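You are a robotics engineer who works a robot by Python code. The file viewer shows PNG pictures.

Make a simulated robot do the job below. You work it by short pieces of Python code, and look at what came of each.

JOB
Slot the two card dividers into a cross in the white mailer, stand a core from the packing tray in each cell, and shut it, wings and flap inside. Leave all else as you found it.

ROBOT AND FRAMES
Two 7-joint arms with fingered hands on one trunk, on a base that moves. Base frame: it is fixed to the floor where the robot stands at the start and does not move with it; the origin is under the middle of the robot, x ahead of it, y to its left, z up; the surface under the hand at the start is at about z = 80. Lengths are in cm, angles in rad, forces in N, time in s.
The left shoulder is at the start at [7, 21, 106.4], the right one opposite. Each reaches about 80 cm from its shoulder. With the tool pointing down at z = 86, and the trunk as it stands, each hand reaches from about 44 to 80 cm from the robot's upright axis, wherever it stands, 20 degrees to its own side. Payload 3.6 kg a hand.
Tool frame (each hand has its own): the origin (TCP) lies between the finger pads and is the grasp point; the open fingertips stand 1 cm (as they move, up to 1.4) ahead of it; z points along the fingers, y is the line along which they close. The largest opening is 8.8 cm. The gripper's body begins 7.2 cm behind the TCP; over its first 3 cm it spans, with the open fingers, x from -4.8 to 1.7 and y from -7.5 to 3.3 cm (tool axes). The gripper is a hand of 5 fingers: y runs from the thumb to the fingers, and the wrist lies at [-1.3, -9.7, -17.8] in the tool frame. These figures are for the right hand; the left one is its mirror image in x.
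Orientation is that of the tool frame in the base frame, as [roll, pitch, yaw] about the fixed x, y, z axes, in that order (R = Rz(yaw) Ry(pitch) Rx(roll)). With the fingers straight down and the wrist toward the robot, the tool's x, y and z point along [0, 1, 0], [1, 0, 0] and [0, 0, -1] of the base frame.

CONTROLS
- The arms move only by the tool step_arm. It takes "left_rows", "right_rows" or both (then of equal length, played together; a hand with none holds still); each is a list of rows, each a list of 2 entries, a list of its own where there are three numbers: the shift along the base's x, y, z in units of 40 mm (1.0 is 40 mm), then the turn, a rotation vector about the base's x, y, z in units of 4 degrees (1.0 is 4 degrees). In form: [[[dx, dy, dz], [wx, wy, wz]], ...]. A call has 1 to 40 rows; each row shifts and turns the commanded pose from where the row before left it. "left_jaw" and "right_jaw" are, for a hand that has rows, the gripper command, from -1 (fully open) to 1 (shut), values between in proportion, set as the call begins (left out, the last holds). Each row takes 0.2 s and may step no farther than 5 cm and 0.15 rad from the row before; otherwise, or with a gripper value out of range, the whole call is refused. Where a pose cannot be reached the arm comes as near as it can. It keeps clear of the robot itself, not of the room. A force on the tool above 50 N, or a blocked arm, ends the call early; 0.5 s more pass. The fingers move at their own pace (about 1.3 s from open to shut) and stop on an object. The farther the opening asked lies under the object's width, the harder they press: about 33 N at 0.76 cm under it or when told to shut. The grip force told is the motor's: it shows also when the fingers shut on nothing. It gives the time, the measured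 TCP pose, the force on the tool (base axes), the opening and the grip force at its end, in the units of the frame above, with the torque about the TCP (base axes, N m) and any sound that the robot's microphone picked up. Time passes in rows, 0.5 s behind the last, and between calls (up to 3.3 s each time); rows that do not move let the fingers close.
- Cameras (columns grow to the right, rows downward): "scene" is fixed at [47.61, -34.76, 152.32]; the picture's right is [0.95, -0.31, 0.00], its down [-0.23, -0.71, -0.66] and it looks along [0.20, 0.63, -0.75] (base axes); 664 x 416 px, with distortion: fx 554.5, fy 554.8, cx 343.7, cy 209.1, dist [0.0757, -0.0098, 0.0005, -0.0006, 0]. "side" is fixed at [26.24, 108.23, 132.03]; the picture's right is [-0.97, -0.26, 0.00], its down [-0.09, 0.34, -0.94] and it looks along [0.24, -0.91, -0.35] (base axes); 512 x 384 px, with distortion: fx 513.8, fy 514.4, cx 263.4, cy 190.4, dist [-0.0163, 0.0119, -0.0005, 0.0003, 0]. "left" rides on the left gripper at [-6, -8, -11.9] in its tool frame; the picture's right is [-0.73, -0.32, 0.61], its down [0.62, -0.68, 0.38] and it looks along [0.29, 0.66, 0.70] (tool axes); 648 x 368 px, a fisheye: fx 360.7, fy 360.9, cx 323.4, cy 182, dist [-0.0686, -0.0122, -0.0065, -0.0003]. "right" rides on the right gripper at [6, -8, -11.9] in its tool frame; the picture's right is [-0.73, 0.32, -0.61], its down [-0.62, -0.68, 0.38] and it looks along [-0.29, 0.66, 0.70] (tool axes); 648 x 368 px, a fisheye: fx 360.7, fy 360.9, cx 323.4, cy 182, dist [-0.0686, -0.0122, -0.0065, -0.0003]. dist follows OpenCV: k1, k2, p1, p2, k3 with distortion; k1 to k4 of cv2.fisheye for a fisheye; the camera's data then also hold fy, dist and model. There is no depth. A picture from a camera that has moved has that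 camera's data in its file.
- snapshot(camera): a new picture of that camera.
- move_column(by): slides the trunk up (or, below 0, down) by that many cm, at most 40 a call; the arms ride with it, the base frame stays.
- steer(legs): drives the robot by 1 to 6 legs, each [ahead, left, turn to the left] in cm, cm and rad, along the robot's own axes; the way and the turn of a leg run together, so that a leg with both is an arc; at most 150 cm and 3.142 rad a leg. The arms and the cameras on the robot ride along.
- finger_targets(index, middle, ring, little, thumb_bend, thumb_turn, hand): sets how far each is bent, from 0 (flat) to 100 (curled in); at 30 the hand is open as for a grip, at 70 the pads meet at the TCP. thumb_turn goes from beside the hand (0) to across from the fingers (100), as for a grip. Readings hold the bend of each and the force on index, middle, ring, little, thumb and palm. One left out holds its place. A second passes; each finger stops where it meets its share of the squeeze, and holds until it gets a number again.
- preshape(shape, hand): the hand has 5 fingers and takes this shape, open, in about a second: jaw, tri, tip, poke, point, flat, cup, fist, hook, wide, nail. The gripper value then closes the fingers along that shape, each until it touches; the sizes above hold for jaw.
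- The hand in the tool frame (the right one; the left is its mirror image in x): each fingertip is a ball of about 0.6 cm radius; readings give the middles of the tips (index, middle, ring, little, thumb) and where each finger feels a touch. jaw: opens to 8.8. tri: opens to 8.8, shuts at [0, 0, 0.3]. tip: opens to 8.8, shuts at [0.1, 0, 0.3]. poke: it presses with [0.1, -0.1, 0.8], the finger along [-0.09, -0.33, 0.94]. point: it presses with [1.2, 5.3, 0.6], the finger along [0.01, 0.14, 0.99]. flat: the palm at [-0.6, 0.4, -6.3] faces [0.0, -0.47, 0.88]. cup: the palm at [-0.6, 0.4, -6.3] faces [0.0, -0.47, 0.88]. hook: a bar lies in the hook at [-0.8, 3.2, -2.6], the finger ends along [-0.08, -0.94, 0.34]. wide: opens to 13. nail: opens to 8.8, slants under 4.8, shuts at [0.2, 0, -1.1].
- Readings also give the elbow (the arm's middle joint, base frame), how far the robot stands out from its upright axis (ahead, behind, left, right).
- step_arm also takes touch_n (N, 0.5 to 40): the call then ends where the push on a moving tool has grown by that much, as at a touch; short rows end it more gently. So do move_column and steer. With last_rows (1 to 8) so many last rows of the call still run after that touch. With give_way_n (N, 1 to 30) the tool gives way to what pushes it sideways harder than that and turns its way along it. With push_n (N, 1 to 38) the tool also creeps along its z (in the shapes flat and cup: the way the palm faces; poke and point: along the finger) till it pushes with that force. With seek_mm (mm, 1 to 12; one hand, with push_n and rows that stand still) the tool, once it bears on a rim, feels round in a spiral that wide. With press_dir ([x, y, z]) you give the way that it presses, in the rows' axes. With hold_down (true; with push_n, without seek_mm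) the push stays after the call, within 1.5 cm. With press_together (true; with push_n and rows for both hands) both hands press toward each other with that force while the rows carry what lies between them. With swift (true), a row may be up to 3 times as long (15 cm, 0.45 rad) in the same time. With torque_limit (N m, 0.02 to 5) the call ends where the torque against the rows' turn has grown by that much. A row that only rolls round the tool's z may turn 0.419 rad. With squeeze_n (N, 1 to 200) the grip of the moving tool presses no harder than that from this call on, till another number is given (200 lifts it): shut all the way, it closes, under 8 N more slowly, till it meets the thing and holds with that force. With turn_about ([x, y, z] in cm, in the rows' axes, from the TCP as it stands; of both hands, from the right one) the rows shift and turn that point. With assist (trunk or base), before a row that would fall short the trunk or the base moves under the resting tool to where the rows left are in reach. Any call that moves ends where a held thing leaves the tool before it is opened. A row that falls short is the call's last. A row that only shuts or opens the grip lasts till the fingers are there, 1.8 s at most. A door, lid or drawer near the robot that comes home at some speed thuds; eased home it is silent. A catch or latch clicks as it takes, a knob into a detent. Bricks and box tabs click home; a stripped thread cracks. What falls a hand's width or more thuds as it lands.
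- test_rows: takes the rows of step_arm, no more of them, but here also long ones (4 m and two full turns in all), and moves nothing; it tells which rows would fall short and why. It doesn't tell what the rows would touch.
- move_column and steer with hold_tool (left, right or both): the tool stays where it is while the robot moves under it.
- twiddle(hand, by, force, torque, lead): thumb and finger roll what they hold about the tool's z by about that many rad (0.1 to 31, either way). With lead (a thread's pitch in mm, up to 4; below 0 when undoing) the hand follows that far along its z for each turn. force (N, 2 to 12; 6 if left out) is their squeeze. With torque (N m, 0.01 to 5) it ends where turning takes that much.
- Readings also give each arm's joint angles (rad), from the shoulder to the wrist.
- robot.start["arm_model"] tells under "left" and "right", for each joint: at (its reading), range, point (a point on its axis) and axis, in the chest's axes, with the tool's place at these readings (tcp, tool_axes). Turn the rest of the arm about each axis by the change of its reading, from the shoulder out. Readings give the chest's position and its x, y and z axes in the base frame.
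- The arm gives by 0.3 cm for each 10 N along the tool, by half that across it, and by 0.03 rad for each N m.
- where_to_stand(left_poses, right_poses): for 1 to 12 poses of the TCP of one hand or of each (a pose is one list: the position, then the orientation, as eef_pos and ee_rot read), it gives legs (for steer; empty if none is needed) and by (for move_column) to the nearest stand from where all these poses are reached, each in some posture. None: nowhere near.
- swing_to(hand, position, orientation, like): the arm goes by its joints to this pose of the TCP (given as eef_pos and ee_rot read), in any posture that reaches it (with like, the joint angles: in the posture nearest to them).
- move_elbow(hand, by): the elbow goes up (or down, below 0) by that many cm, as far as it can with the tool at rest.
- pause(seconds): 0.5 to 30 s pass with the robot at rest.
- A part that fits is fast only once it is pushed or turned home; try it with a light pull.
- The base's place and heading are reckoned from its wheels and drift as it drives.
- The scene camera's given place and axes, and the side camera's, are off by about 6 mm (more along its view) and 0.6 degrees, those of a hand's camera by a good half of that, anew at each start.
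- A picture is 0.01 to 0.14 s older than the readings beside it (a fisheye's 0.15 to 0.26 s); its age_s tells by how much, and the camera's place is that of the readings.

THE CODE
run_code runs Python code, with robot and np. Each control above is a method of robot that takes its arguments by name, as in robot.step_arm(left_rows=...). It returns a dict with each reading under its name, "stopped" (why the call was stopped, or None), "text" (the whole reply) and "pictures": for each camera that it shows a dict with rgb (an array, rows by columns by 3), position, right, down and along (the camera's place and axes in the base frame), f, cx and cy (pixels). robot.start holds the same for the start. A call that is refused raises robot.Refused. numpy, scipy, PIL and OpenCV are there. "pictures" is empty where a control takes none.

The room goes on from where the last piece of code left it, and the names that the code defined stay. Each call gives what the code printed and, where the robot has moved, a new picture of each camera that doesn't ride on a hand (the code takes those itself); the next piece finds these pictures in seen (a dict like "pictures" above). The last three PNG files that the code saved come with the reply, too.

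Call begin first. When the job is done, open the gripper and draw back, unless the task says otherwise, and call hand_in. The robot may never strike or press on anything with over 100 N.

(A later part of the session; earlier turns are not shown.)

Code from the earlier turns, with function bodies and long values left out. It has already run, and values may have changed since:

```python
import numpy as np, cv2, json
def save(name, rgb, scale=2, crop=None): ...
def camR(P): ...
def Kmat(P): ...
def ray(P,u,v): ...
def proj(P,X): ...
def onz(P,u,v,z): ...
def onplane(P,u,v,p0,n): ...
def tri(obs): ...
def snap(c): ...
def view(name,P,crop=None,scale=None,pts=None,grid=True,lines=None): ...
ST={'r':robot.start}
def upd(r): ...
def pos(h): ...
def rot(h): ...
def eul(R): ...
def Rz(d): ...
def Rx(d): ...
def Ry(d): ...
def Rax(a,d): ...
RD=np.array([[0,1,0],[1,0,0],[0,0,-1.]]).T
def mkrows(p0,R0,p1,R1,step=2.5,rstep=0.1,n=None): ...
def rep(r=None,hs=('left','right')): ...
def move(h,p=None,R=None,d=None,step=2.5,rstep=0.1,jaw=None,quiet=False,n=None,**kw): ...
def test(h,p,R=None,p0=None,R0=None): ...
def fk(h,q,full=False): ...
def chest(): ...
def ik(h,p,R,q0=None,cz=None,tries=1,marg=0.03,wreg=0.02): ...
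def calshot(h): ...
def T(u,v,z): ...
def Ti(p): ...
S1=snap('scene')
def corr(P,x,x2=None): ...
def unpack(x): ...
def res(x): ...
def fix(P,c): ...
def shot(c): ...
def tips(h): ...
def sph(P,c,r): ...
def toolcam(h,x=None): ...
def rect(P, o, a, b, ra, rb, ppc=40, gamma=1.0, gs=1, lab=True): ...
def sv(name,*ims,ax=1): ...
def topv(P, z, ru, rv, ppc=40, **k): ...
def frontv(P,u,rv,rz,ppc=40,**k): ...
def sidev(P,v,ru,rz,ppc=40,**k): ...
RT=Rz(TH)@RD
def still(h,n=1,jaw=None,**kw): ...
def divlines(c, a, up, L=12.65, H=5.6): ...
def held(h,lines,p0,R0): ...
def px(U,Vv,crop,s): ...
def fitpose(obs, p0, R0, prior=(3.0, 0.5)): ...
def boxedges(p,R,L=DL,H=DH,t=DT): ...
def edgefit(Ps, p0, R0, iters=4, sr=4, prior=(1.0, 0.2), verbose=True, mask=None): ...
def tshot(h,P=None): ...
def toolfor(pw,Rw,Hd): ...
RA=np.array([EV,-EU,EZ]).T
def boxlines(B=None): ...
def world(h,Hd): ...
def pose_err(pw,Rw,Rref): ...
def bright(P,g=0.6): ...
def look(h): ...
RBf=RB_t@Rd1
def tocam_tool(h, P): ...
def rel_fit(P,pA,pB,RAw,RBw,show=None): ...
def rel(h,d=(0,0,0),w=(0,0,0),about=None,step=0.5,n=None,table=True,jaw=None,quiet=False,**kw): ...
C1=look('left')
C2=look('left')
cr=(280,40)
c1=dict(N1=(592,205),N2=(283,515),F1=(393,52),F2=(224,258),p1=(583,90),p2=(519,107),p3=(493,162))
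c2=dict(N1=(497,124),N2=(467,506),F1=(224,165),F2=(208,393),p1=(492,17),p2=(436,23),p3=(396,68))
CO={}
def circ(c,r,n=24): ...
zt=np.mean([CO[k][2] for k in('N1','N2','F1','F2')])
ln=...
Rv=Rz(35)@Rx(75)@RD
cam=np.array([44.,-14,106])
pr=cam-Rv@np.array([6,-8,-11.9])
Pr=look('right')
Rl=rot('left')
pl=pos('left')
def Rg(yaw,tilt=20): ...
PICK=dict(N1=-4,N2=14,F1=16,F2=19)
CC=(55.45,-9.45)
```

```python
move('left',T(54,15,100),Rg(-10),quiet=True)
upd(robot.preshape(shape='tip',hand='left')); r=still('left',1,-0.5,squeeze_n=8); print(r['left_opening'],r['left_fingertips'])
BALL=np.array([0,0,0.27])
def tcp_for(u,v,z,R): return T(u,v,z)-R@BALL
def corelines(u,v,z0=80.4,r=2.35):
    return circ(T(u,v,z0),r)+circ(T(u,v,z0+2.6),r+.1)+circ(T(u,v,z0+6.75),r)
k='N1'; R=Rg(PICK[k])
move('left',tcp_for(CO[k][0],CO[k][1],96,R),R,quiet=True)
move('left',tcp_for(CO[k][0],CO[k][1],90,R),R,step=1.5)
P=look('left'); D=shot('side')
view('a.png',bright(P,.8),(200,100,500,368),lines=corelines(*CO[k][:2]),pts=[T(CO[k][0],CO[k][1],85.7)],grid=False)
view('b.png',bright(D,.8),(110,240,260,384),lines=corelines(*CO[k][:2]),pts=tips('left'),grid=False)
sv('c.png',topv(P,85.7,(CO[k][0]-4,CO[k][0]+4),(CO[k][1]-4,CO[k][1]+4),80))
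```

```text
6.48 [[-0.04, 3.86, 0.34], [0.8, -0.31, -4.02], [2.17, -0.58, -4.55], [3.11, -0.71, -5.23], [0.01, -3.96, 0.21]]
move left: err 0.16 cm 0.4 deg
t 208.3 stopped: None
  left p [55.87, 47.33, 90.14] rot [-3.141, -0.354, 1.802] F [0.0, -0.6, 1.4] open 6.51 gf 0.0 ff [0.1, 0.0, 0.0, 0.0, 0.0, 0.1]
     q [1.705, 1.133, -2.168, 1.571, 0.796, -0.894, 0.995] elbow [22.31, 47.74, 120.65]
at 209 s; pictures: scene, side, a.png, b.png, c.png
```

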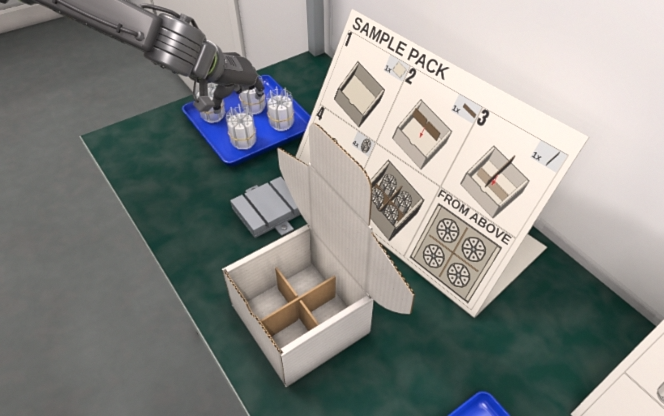

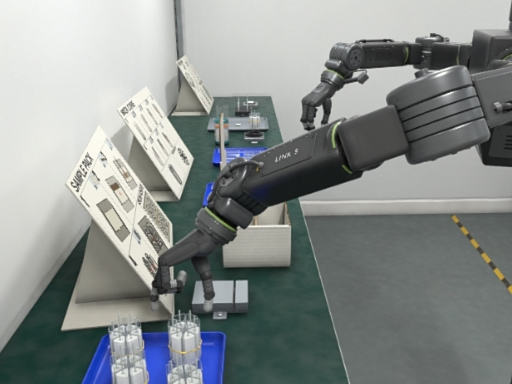

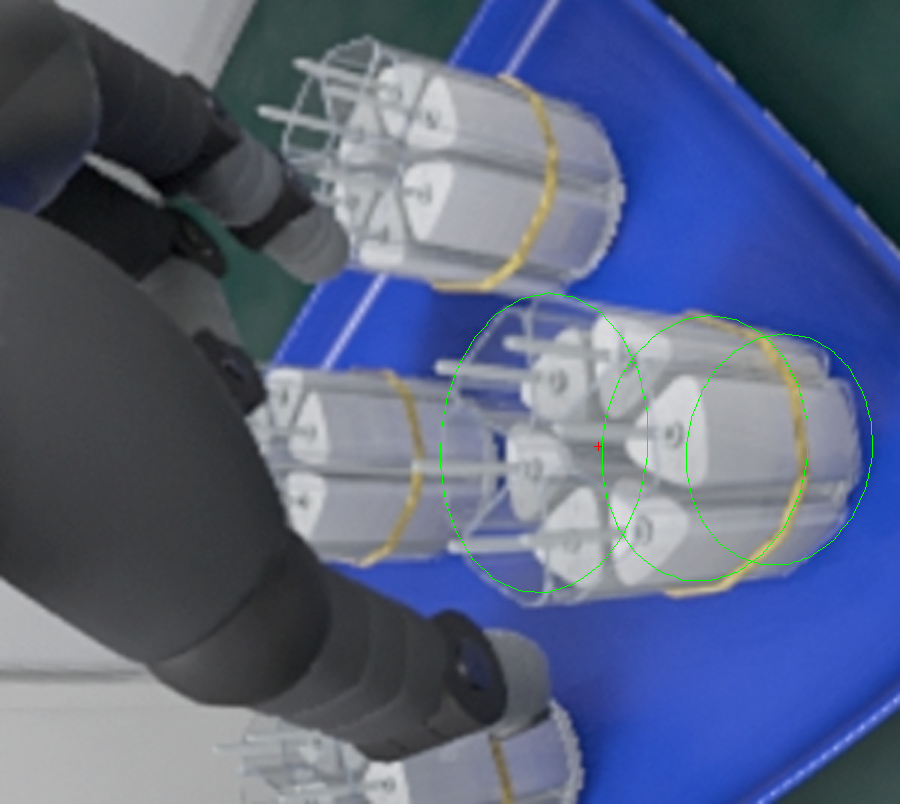

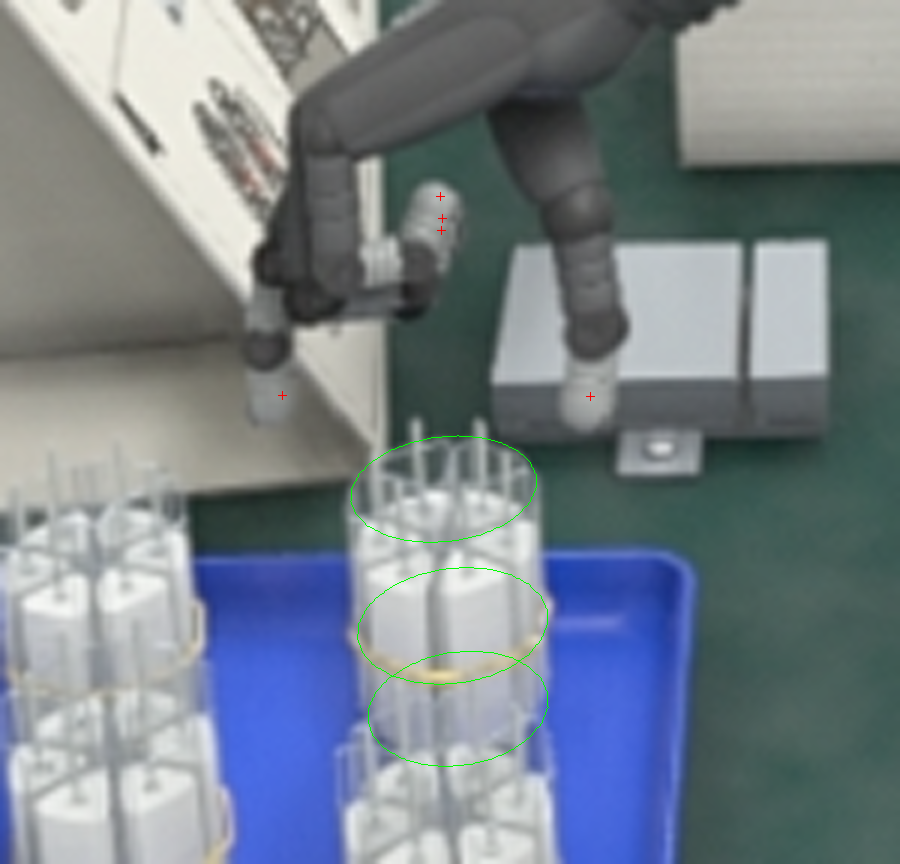

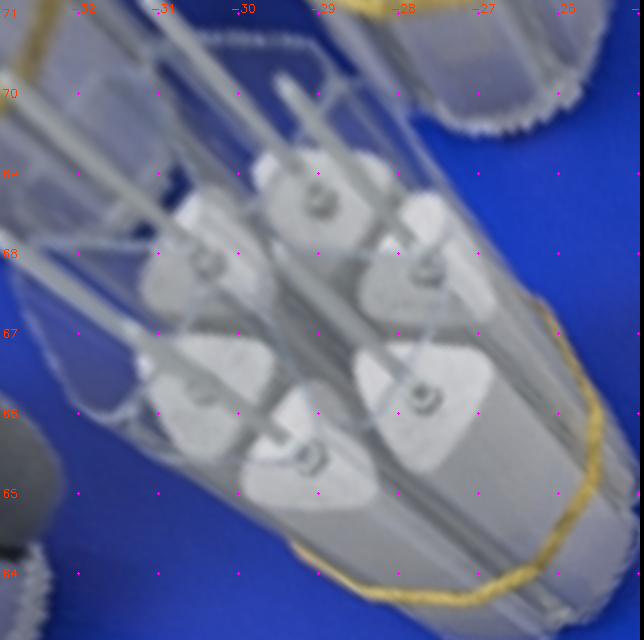

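```python
def grip_state(h):
    r=ST['r']; print('open',r[h+'_opening'],'gf',r[h+'_grip_force'],'ff',r[h+'_finger forces'],'tips',[r[h+'_fingertips'][i] for i in(0,4)],'touch',r.get(h+'_touch'),'meanF',r.get(h+'_mean force'))
CO['N1'][:2]=(67.08,29.04)
move('left',tcp_for(CO[k][0],CO[k][1],87.3,R),R,step=1,touch_n=3,quiet=True)
move('left',tcp_for(CO[k][0],CO[k][1],86.25,R),R,step=0.4,touch_n=3)
still('left',3); grip_state('left')
still('left',1,-0.22,squeeze_n=9)
still('left',5,0.3,squeeze_n=9); grip_state('left')
Gp,GR=pos('left'),rot('left')
rel('left',(0,0,1.5),step=0.5)
still('left',4); grip_state('left')
P=shot('left'); D=shot('side')
ln=held('left',corelines(*CO[k][:2]),Gp,GR)
view('a.png',bright(P,.8),(200,100,500,368),lines=ln,grid=False)
view('b.png',bright(D,.8),(110,240,260,384),lines=ln,grid=False)
```

```text
move left: err 0.18 cm 0.4 deg
t 211.6 stopped: None
  left p [55.5, 47.29, 86.53] rot [3.136, -0.349, 1.805] F [0.2, -0.2, -0.2] open 6.51 gf 0.0 ff [0.0, 0.1, 0.1, 0.0, 0.0, 0.0]
     q [1.607, 1.105, -2.161, 1.525, 0.721, -0.834, 1.084] elbow [22.92, 47.41, 119.02]
open 6.51 gf 0.1 ff [0.1, 0.1, 0.0, 0.0, 0.0, 0.1] tips [[-0.04, 3.86, 0.34], [0.01, -3.96, 0.21]] touch None meanF [0.25, 0.34, 0.11]
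open 4.17 gf 9.2 ff [8.4, 0.1, 0.0, 0.0, 8.4, 0.1] tips [[-0.02, 2.56, 0.33], [0.04, -2.75, 0.2]] touch [[-0.01, 2.33, 0.27], None, None, None, [0.0, -2.44, 0.26]] meanF [0.24, 0.26, 0.08]
rel left [66.98 28.82 87.92] F [ 0.26 -0.18  0.5 ] stop: None []
open 4.12 gf 8.7 ff [8.3, 0.0, 0.1, 0.0, 8.4, 0.1] tips [[-0.02, 2.56, 0.33], [0.04, -2.75, 0.2]] touch [[0.02, 2.32, 0.33], None, None, None, [-0.04, -2.41, 0.23]] meanF [0.03, -0.21, -0.28]
at 217 s; pictures: scene, side, a.png, b.png
```

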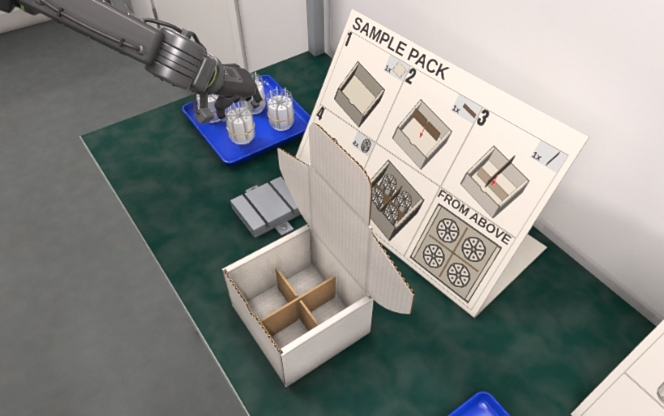

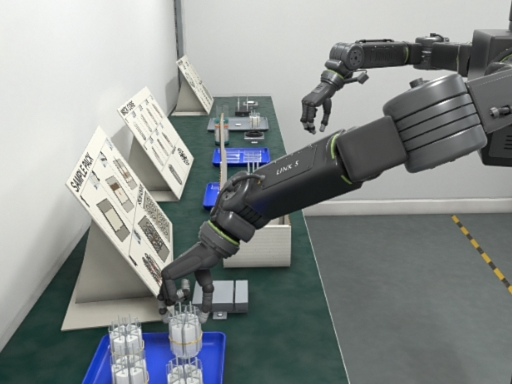

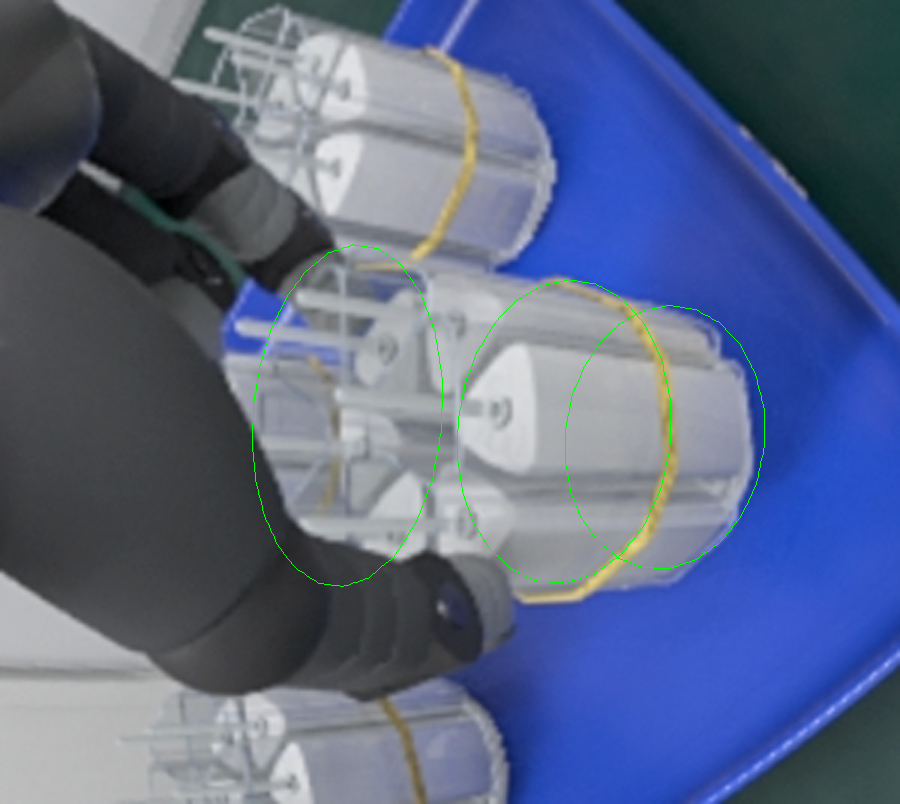

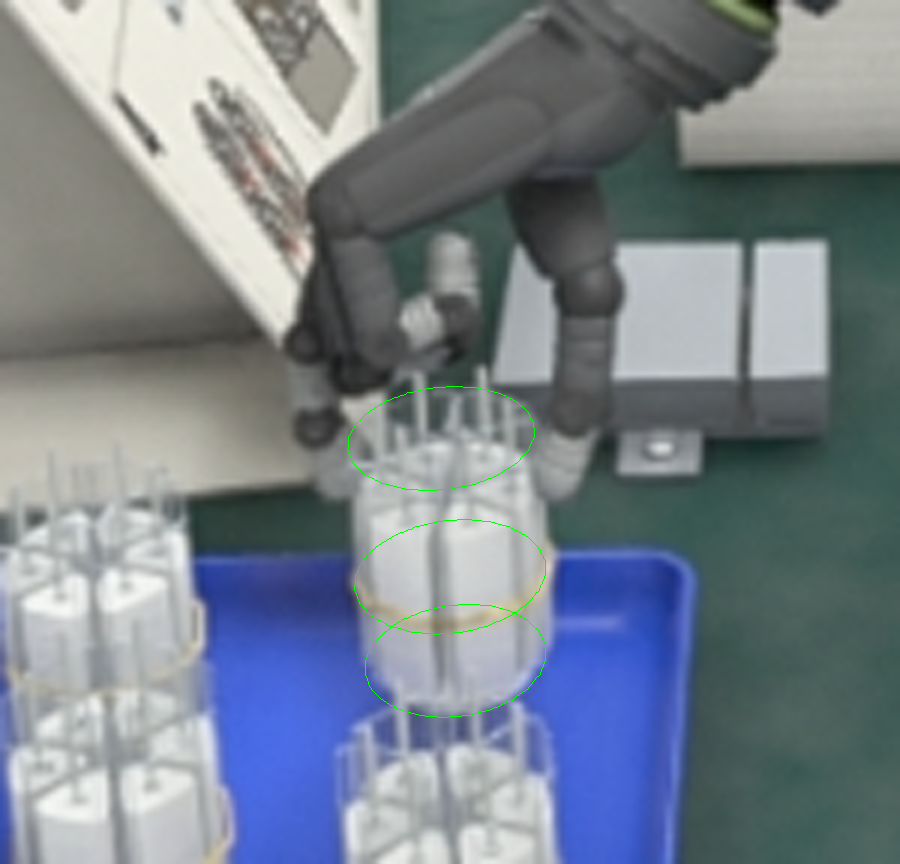

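```python
RP=Rg(-45)
OFF=2.95
def cell(su,sv_): return CC[0]+su*OFF,CC[1]+sv_*OFF
def carry(su,sv_):
    p=Ti(pos('left')); R=rot('left')
    move('left',T(p[0],p[1],97.5),R,step=1.5,quiet=True)
    move('left',tcp_for(55,16,98,Rg(-25)),Rg(-25),step=1.8,rstep=0.06,quiet=True)
    u,v=cell(su,sv_)
    move('left',tcp_for(min(u,55.5),v,97,RP),RP,step=1.8,rstep=0.06,quiet=True)
    move('left',tcp_for(u-(0.6 if su>0 else 0),v,96,RP),RP,step=1,quiet=True,touch_n=3)
carry(1,-1)
P=look('left'); D=shot('side'); S=shot('scene'); grip_state('left')
ln=held('left',corelines(*CO[k][:2]),Gp,GR)
def crosslines(): return boxedges(T(*CC,85.8),RA)+boxedges(T(*CC,80.2),RBf)
view('a.png',bright(P,.8),(200,60,600,368),lines=ln+crosslines(),grid=False)
view('b.png',bright(D,.8),(190,110,320,240),lines=ln,grid=False)
rep(hs=('left',))
```

```text
open 4.11 gf 8.7 ff [8.3, 0.0, 0.1, 0.1, 8.1, 0.0] tips [[-0.02, 2.56, 0.33], [-0.14, -2.81, 0.19]] touch [[0.06, 2.35, 0.24], None, None, None, [-0.1, -2.38, 0.18]] meanF [-0.08, 0.19, -0.31]
t 228.1 stopped: None
  left p [58.95, 5.1, 96.08] rot [3.141, -0.349, 1.082] F [0.8, -0.6, -1.2] open 4.11 gf 8.7 ff [8.3, 0.0, 0.1, 0.1, 8.1, 0.0]
     q [1.689, 0.401, -1.948, 1.682, 0.871, -1.063, 0.976] elbow [36.07, 30.57, 123.12]
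at 228 s; pictures: scene, side, a.png, b.png
```

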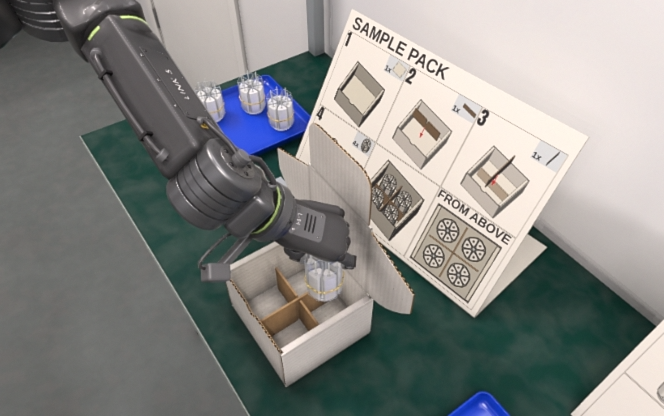

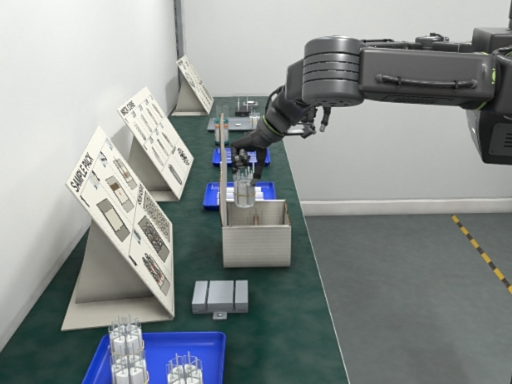

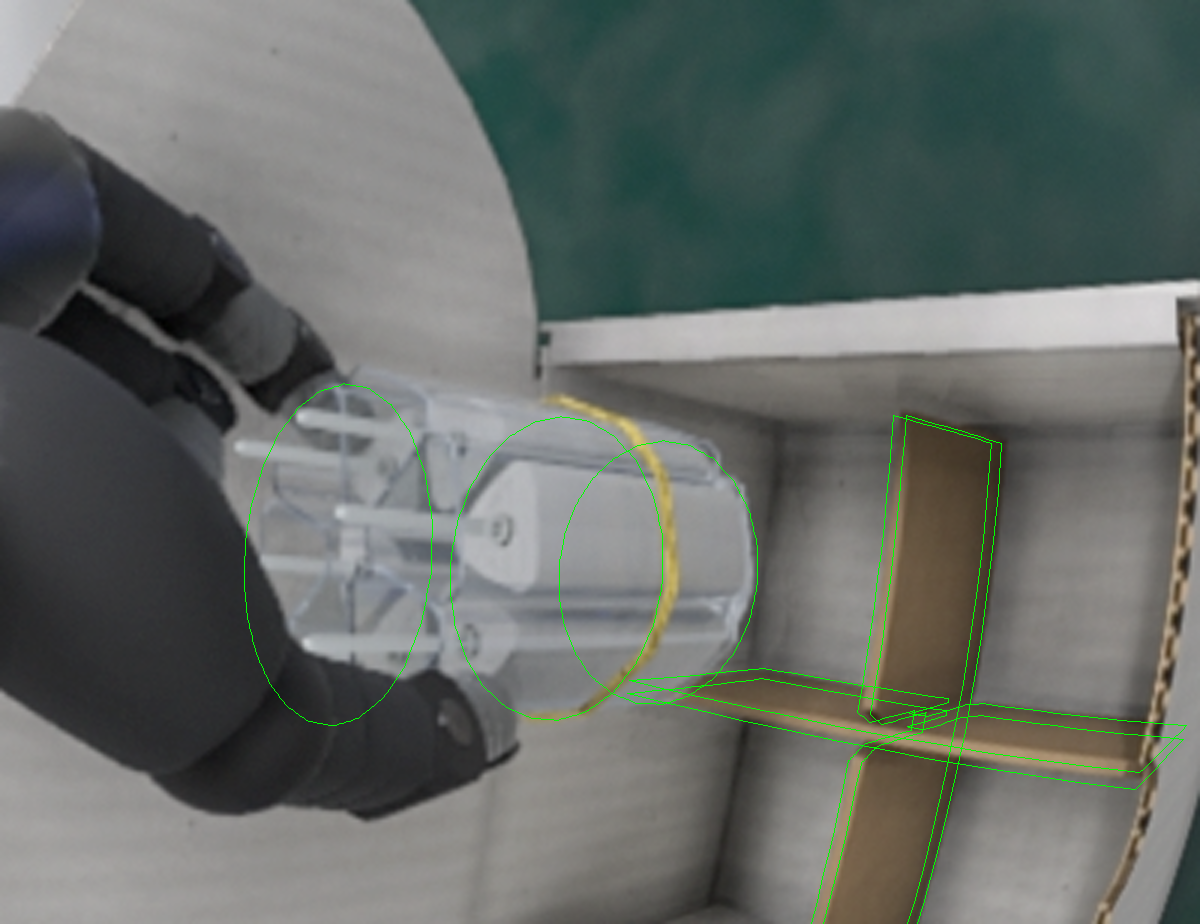

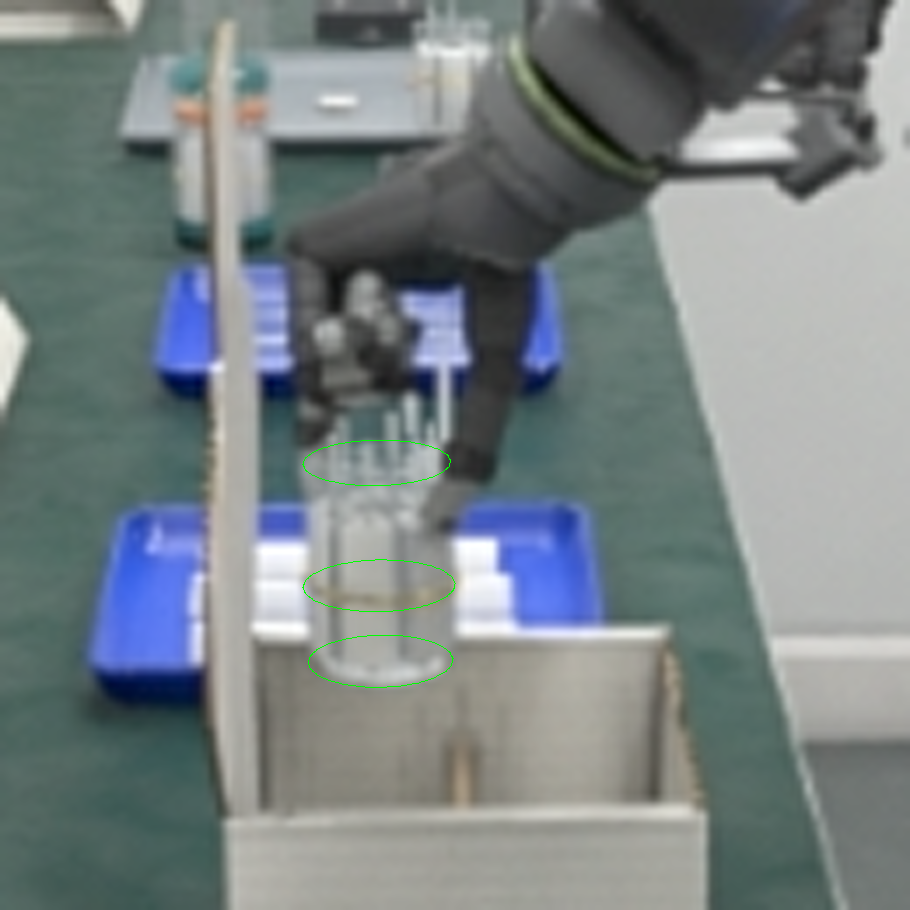

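```python
def goto(h,p,R,**kw):
    # move, then trim with the mean of two readings
    r=move(h,p,R,quiet=True,**kw); return r
u,v=cell(1,-1)
goto('left',tcp_for(u,v,92.6,RP),RP,step=0.8,touch_n=2.5)
P=look('left'); print(Ti(pos('left')+rot('left')@BALL),Ti(P['position']-rot('left')@np.array([-6,-8,-11.9])-(P['position']-P['raw']['position'])+rot('left')@BALL))
view('a.png',bright(P,.8),(200,60,600,368),lines=circ(T(u,v,80.25),2.35)+crosslines(),grid=False)
goto('left',tcp_for(u,v,87,RP),RP,step=0.6,touch_n=2.5)
still('left',3); grip_state('left'); print(Ti(pos('left')+rot('left')@BALL))
P=shot('left')
view('b.png',bright(P,.8),(200,60,600,368),lines=circ(T(u,v,80.25),2.35)+crosslines(),grid=False)
```

```text
[ 58.41 -12.49  92.63] [ 58.45 -12.7   92.64]
open 4.01 gf 9.1 ff [9.0, 0.0, 0.0, 0.0, 8.4, 0.0] tips [[-0.02, 2.56, 0.33], [-0.03, -2.77, 0.32]] touch [[0.01, 2.26, 0.33], None, None, None, [-0.09, -2.42, 0.25]] meanF [-0.43, 0.71, 0.66]
[ 58.4  -12.49  86.96]
at 234 s; pictures: scene, side, a.png, b.png
```

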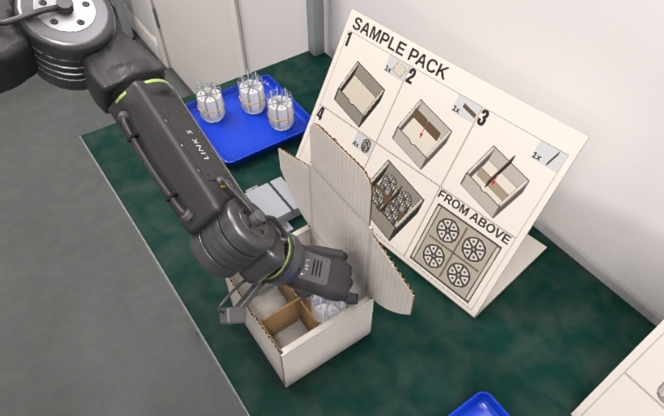

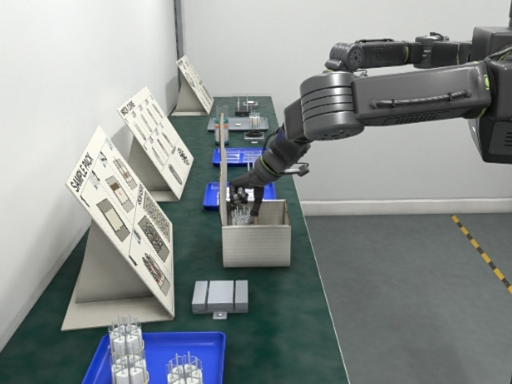

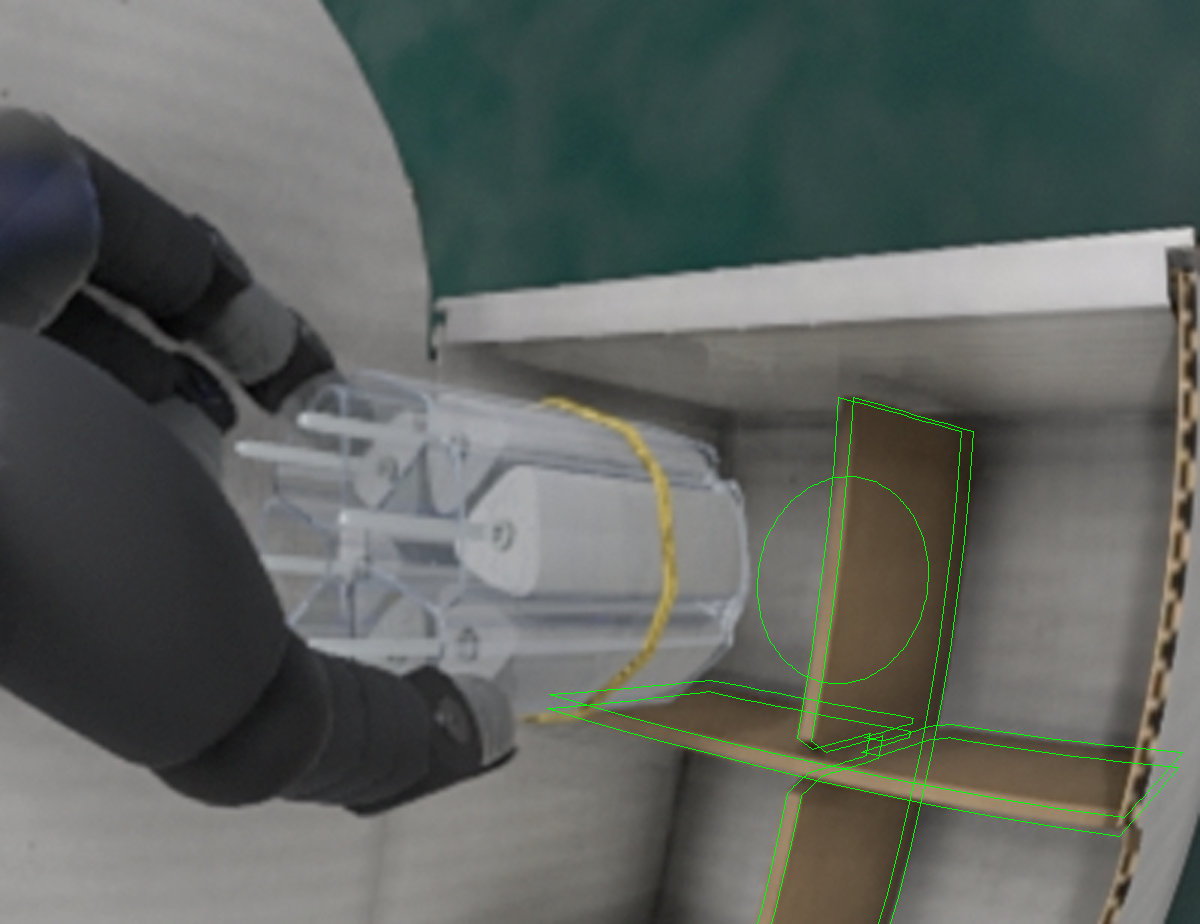

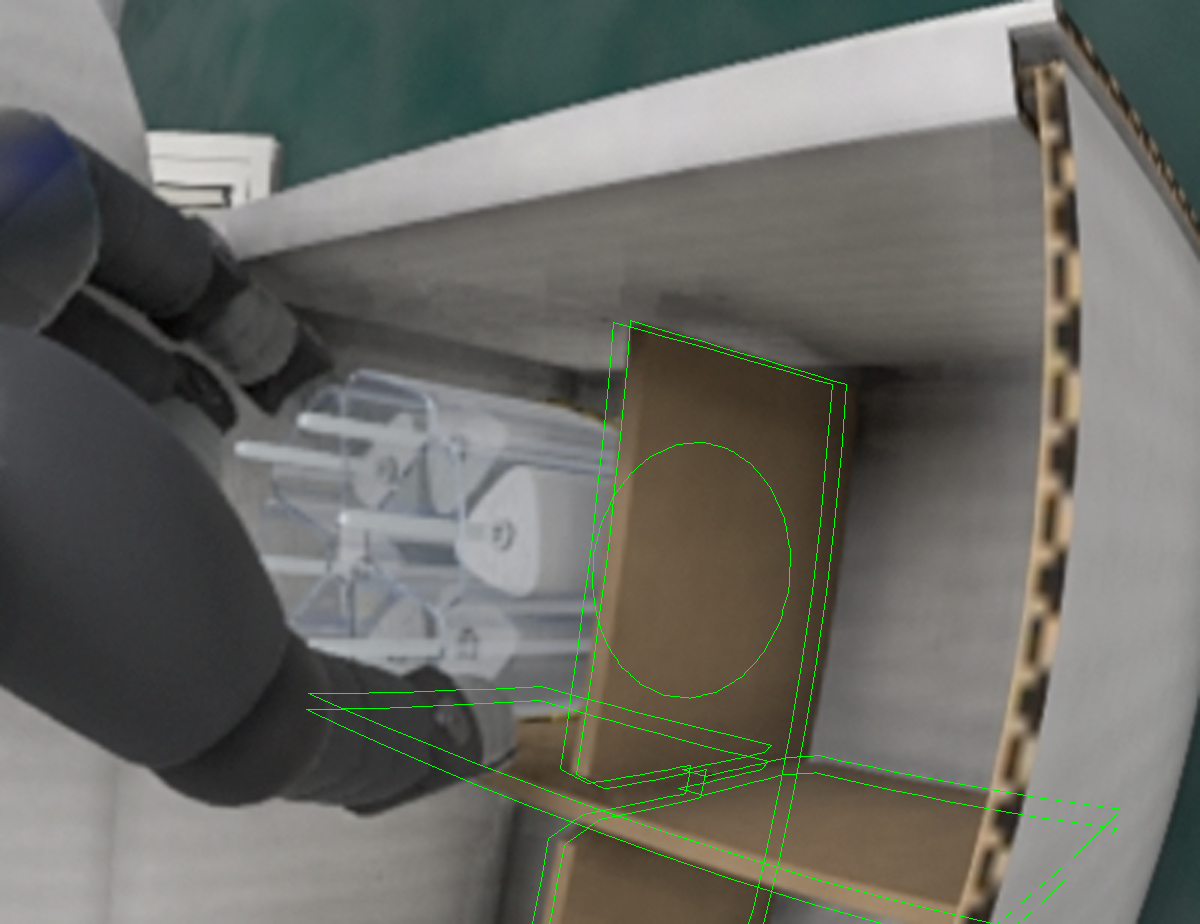

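```python
def boxshift(S=None):
    S=S or shot('scene'); out=[]
    for nm,(u0,v0) in dict(FRb=(286,381),BRb=(368,329),FLb=(232,300)).items():
        a=cv2.cvtColor(S1['rgb'][v0-9:v0+10,u0-9:u0+10],cv2.COLOR_RGB2GRAY).astype(np.float32); b=cv2.cvtColor(S['rgb'][v0-21:v0+22,u0-21:u0+22],cv2.COLOR_RGB2GRAY).astype(np.float32)
        a=cv2.resize(a,None,fx=4,fy=4,interpolation=cv2.INTER_CUBIC); b=cv2.resize(b,None,fx=4,fy=4,interpolation=cv2.INTER_CUBIC)
        m=cv2.matchTemplate(b,a,cv2.TM_CCOEFF_NORMED); _,mx,_,loc=cv2.minMaxLoc(m); d=np.array(loc)/4-12
        out.append((nm,round(mx,2),Ti(onz(S,u0+d[0],v0+d[1],80.5)-onz(S,u0,v0,80.5))[:2]))
    print('box shift',out)
boxshift()
rel('left',(0,0.3,0.1),(0,0,13),about=pos('left')+rot('left')@BALL,n=5,touch_n=3)
still('left',4); grip_state('left')
rel('left',(0,0,-1.3),step=0.15,touch_n=2)
still('left',4); grip_state('left'); print(Ti(pos('left')+rot('left')@BALL))
P=shot('left'); boxshift()
view('b.png',bright(P,.8),(200,60,600,368),lines=crosslines(),grid=False)
```

```text
box shift [('FRb', 1.0, array([ 0.01, -0.05])), ('BRb', 1.0, array([ 0.01, -0.05])), ('FLb', 0.78, array([0.41, 1.88]))]
rel left [ 58.43 -12.19  87.4 ] F [-0.34 -0.42  0.5 ] stop: None []
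open 4.04 gf 9.2 ff [8.6, 0.0, 0.0, 0.0, 8.6, 0.1] tips [[-0.02, 2.56, 0.33], [-0.11, -2.76, 0.26]] touch [[0.0, 2.32, 0.27], None, None, None, [-0.15, -2.45, 0.29]] meanF [0.21, 0.25, 0.07]
rel left [ 58.27 -12.14  86.51] F [0.09 0.29 1.2 ] stop: stopped in row 9 (left hand): the force on the tool changed by as much as was asked; the commanded pose now lies on the row's line, as far along as the tool got []
open 4.08 gf 9.1 ff [8.5, 0.0, 0.0, 0.1, 8.5, 0.0] tips [[-0.02, 2.56, 0.33], [-0.03, -2.89, 0.21]] touch [[-0.01, 2.24, 0.26], None, None, None, [0.05, -2.41, 0.2]] meanF [-0.1, -0.07, 0.32]
[ 58.32 -12.04  86.27]
box shift [('FRb', 1.0, array([ 0.01, -0.05])), ('BRb', 1.0, array([-0.02, -0.08])), ('FLb', 0.92, array([-0.11, -0.99]))]
at 240 s; pictures: scene, side, b.png
```

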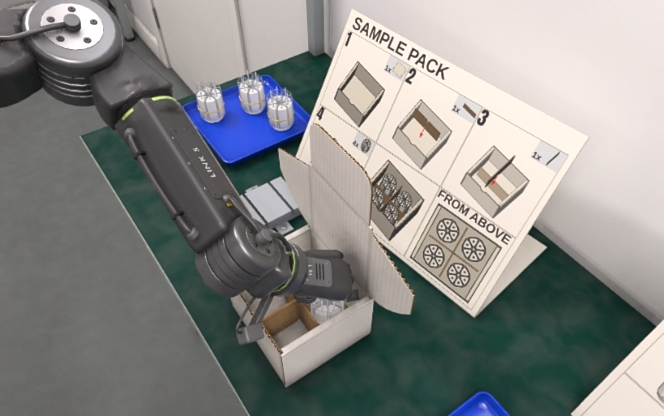

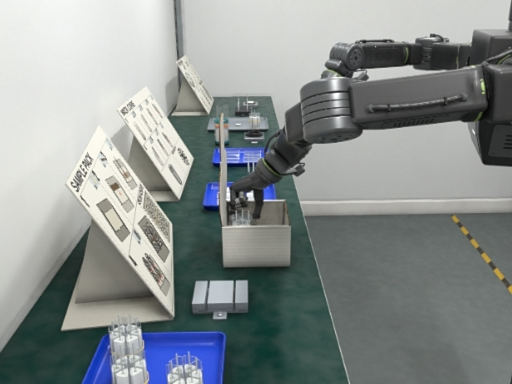

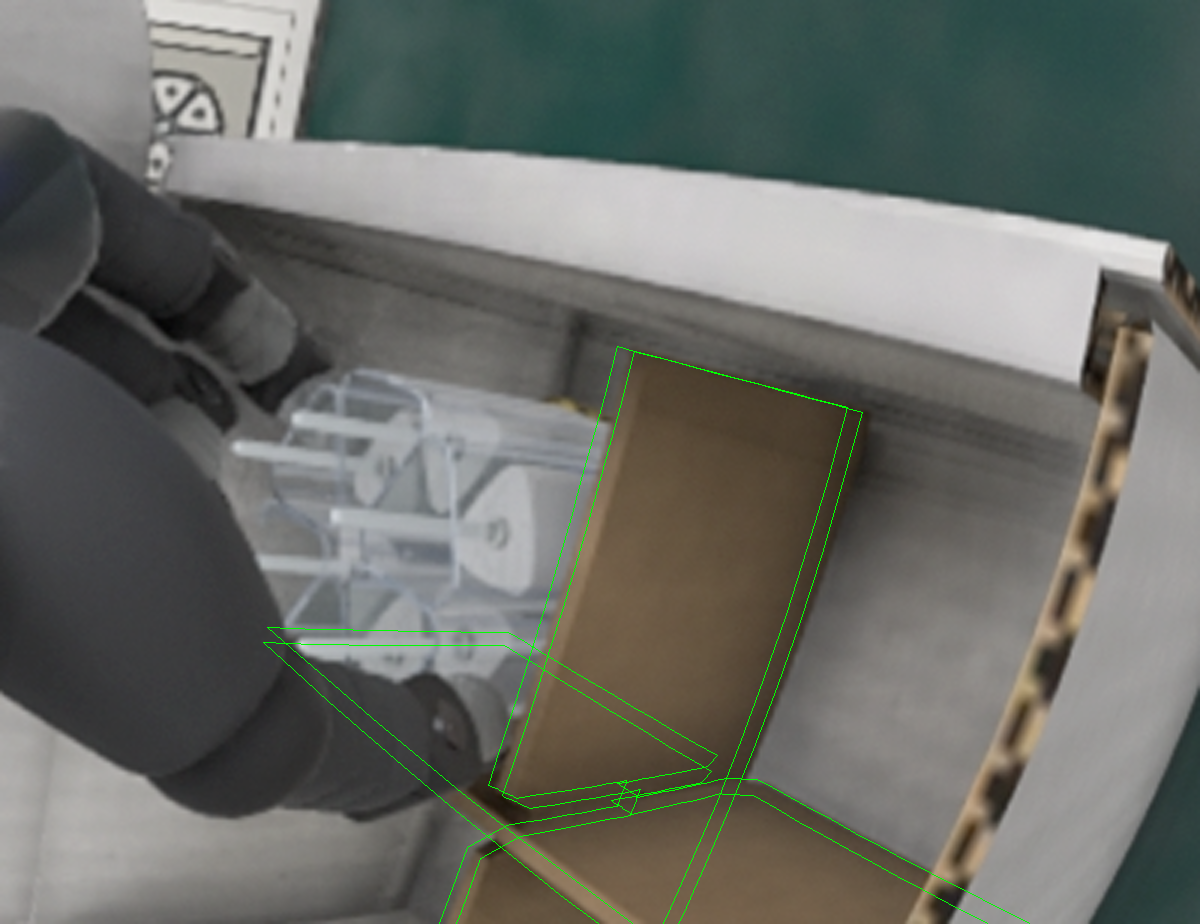

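```python
def release(j=-0.17):
    still('left',2,0.3,squeeze_n=3)
    rel('left',(0,0,0.15),n=1,quiet=True)
    still('left',3,j); grip_state('left')
    rel('left',(0,0,2.5),step=0.4,touch_n=3,quiet=True)
    rel('left',(-0.6,0,3),step=0.8,quiet=True)
    rel('left',(-2,0,5),step=1.5,quiet=True)
release()
P=look('left'); boxshift()
view('a.png',bright(P,.8),(200,60,600,368),lines=crosslines(),grid=False)
move('left',T(54,10,98),Rg(-20),quiet=True)
S=shot('scene'); view('b.png',S,(210,210,390,400),grid=False)
```

```text
open 5.56 gf 0.0 ff [0.0, 0.0, 0.1, 0.0, 0.1, 0.0] tips [[0.04, 3.18, 0.37], [-0.1, -3.35, 0.34]] touch None meanF [-0.01, 0.18, -0.02]
box shift [('FRb', 1.0, array([ 0.01, -0.05])), ('BRb', 1.0, array([-0.02, -0.08])), ('FLb', 0.94, array([-0.06, -0.97]))]
at 251 s; pictures: scene, side, a.png, b.png
```

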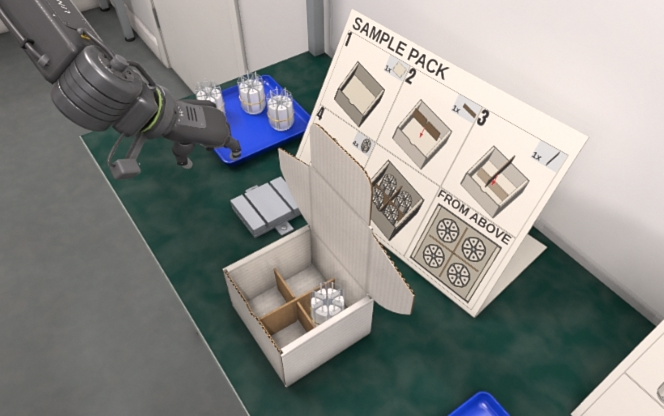

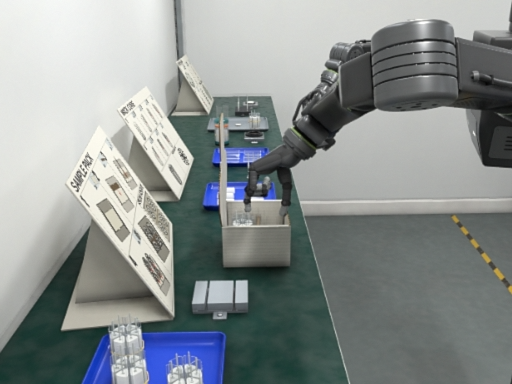

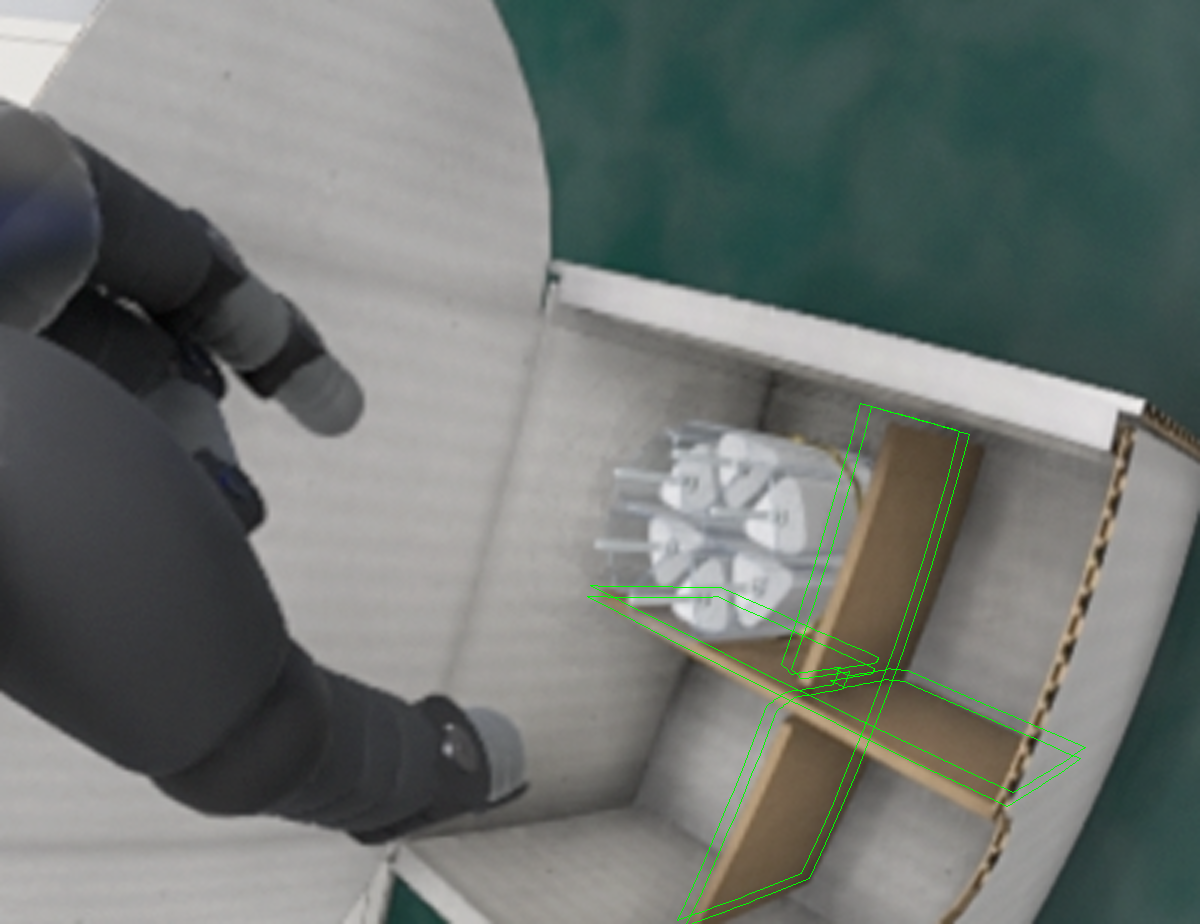

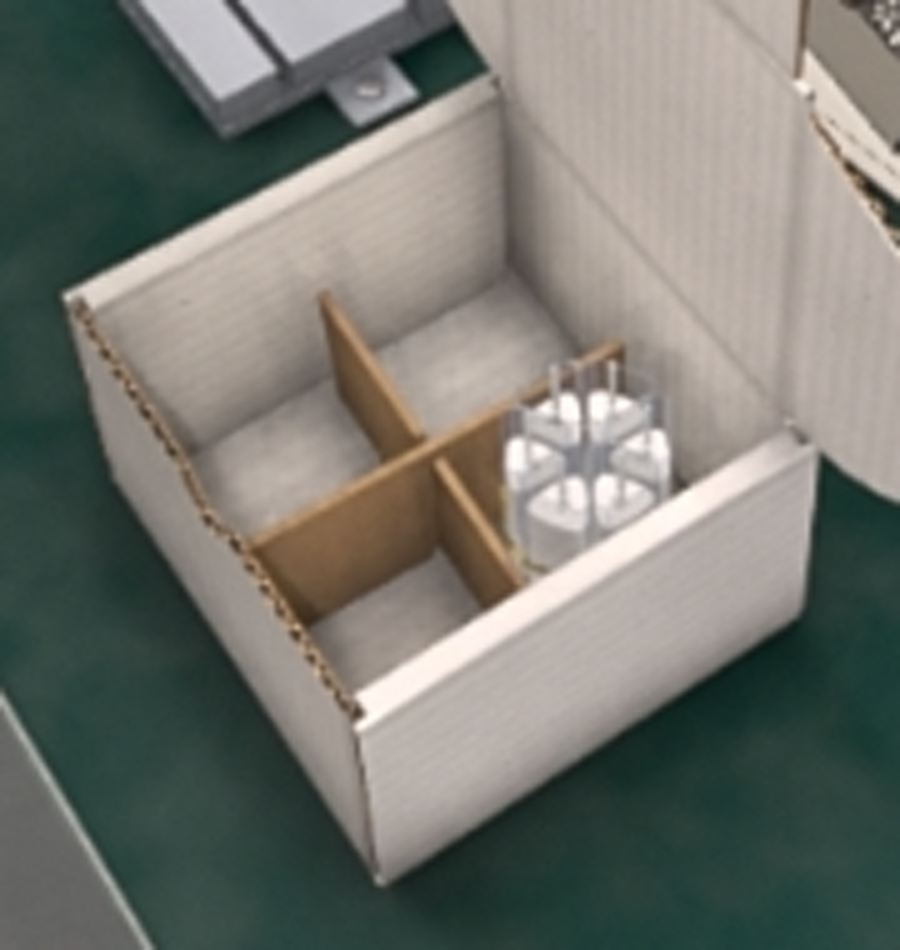

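```python
move('left',T(52,-1,97),Rz(-25)@RT,quiet=True); P=look('left')
def boxtop(P,z): return topv(P,z,(46,65),(-19,1),36)
sv('a.png',boxtop(P,85.8),boxtop(P,89.15))
sv('b.png',boxtop(S,85.8),boxtop(S,89.15))
```

```text
at 253 s; pictures: scene, side, a.png, b.png
```

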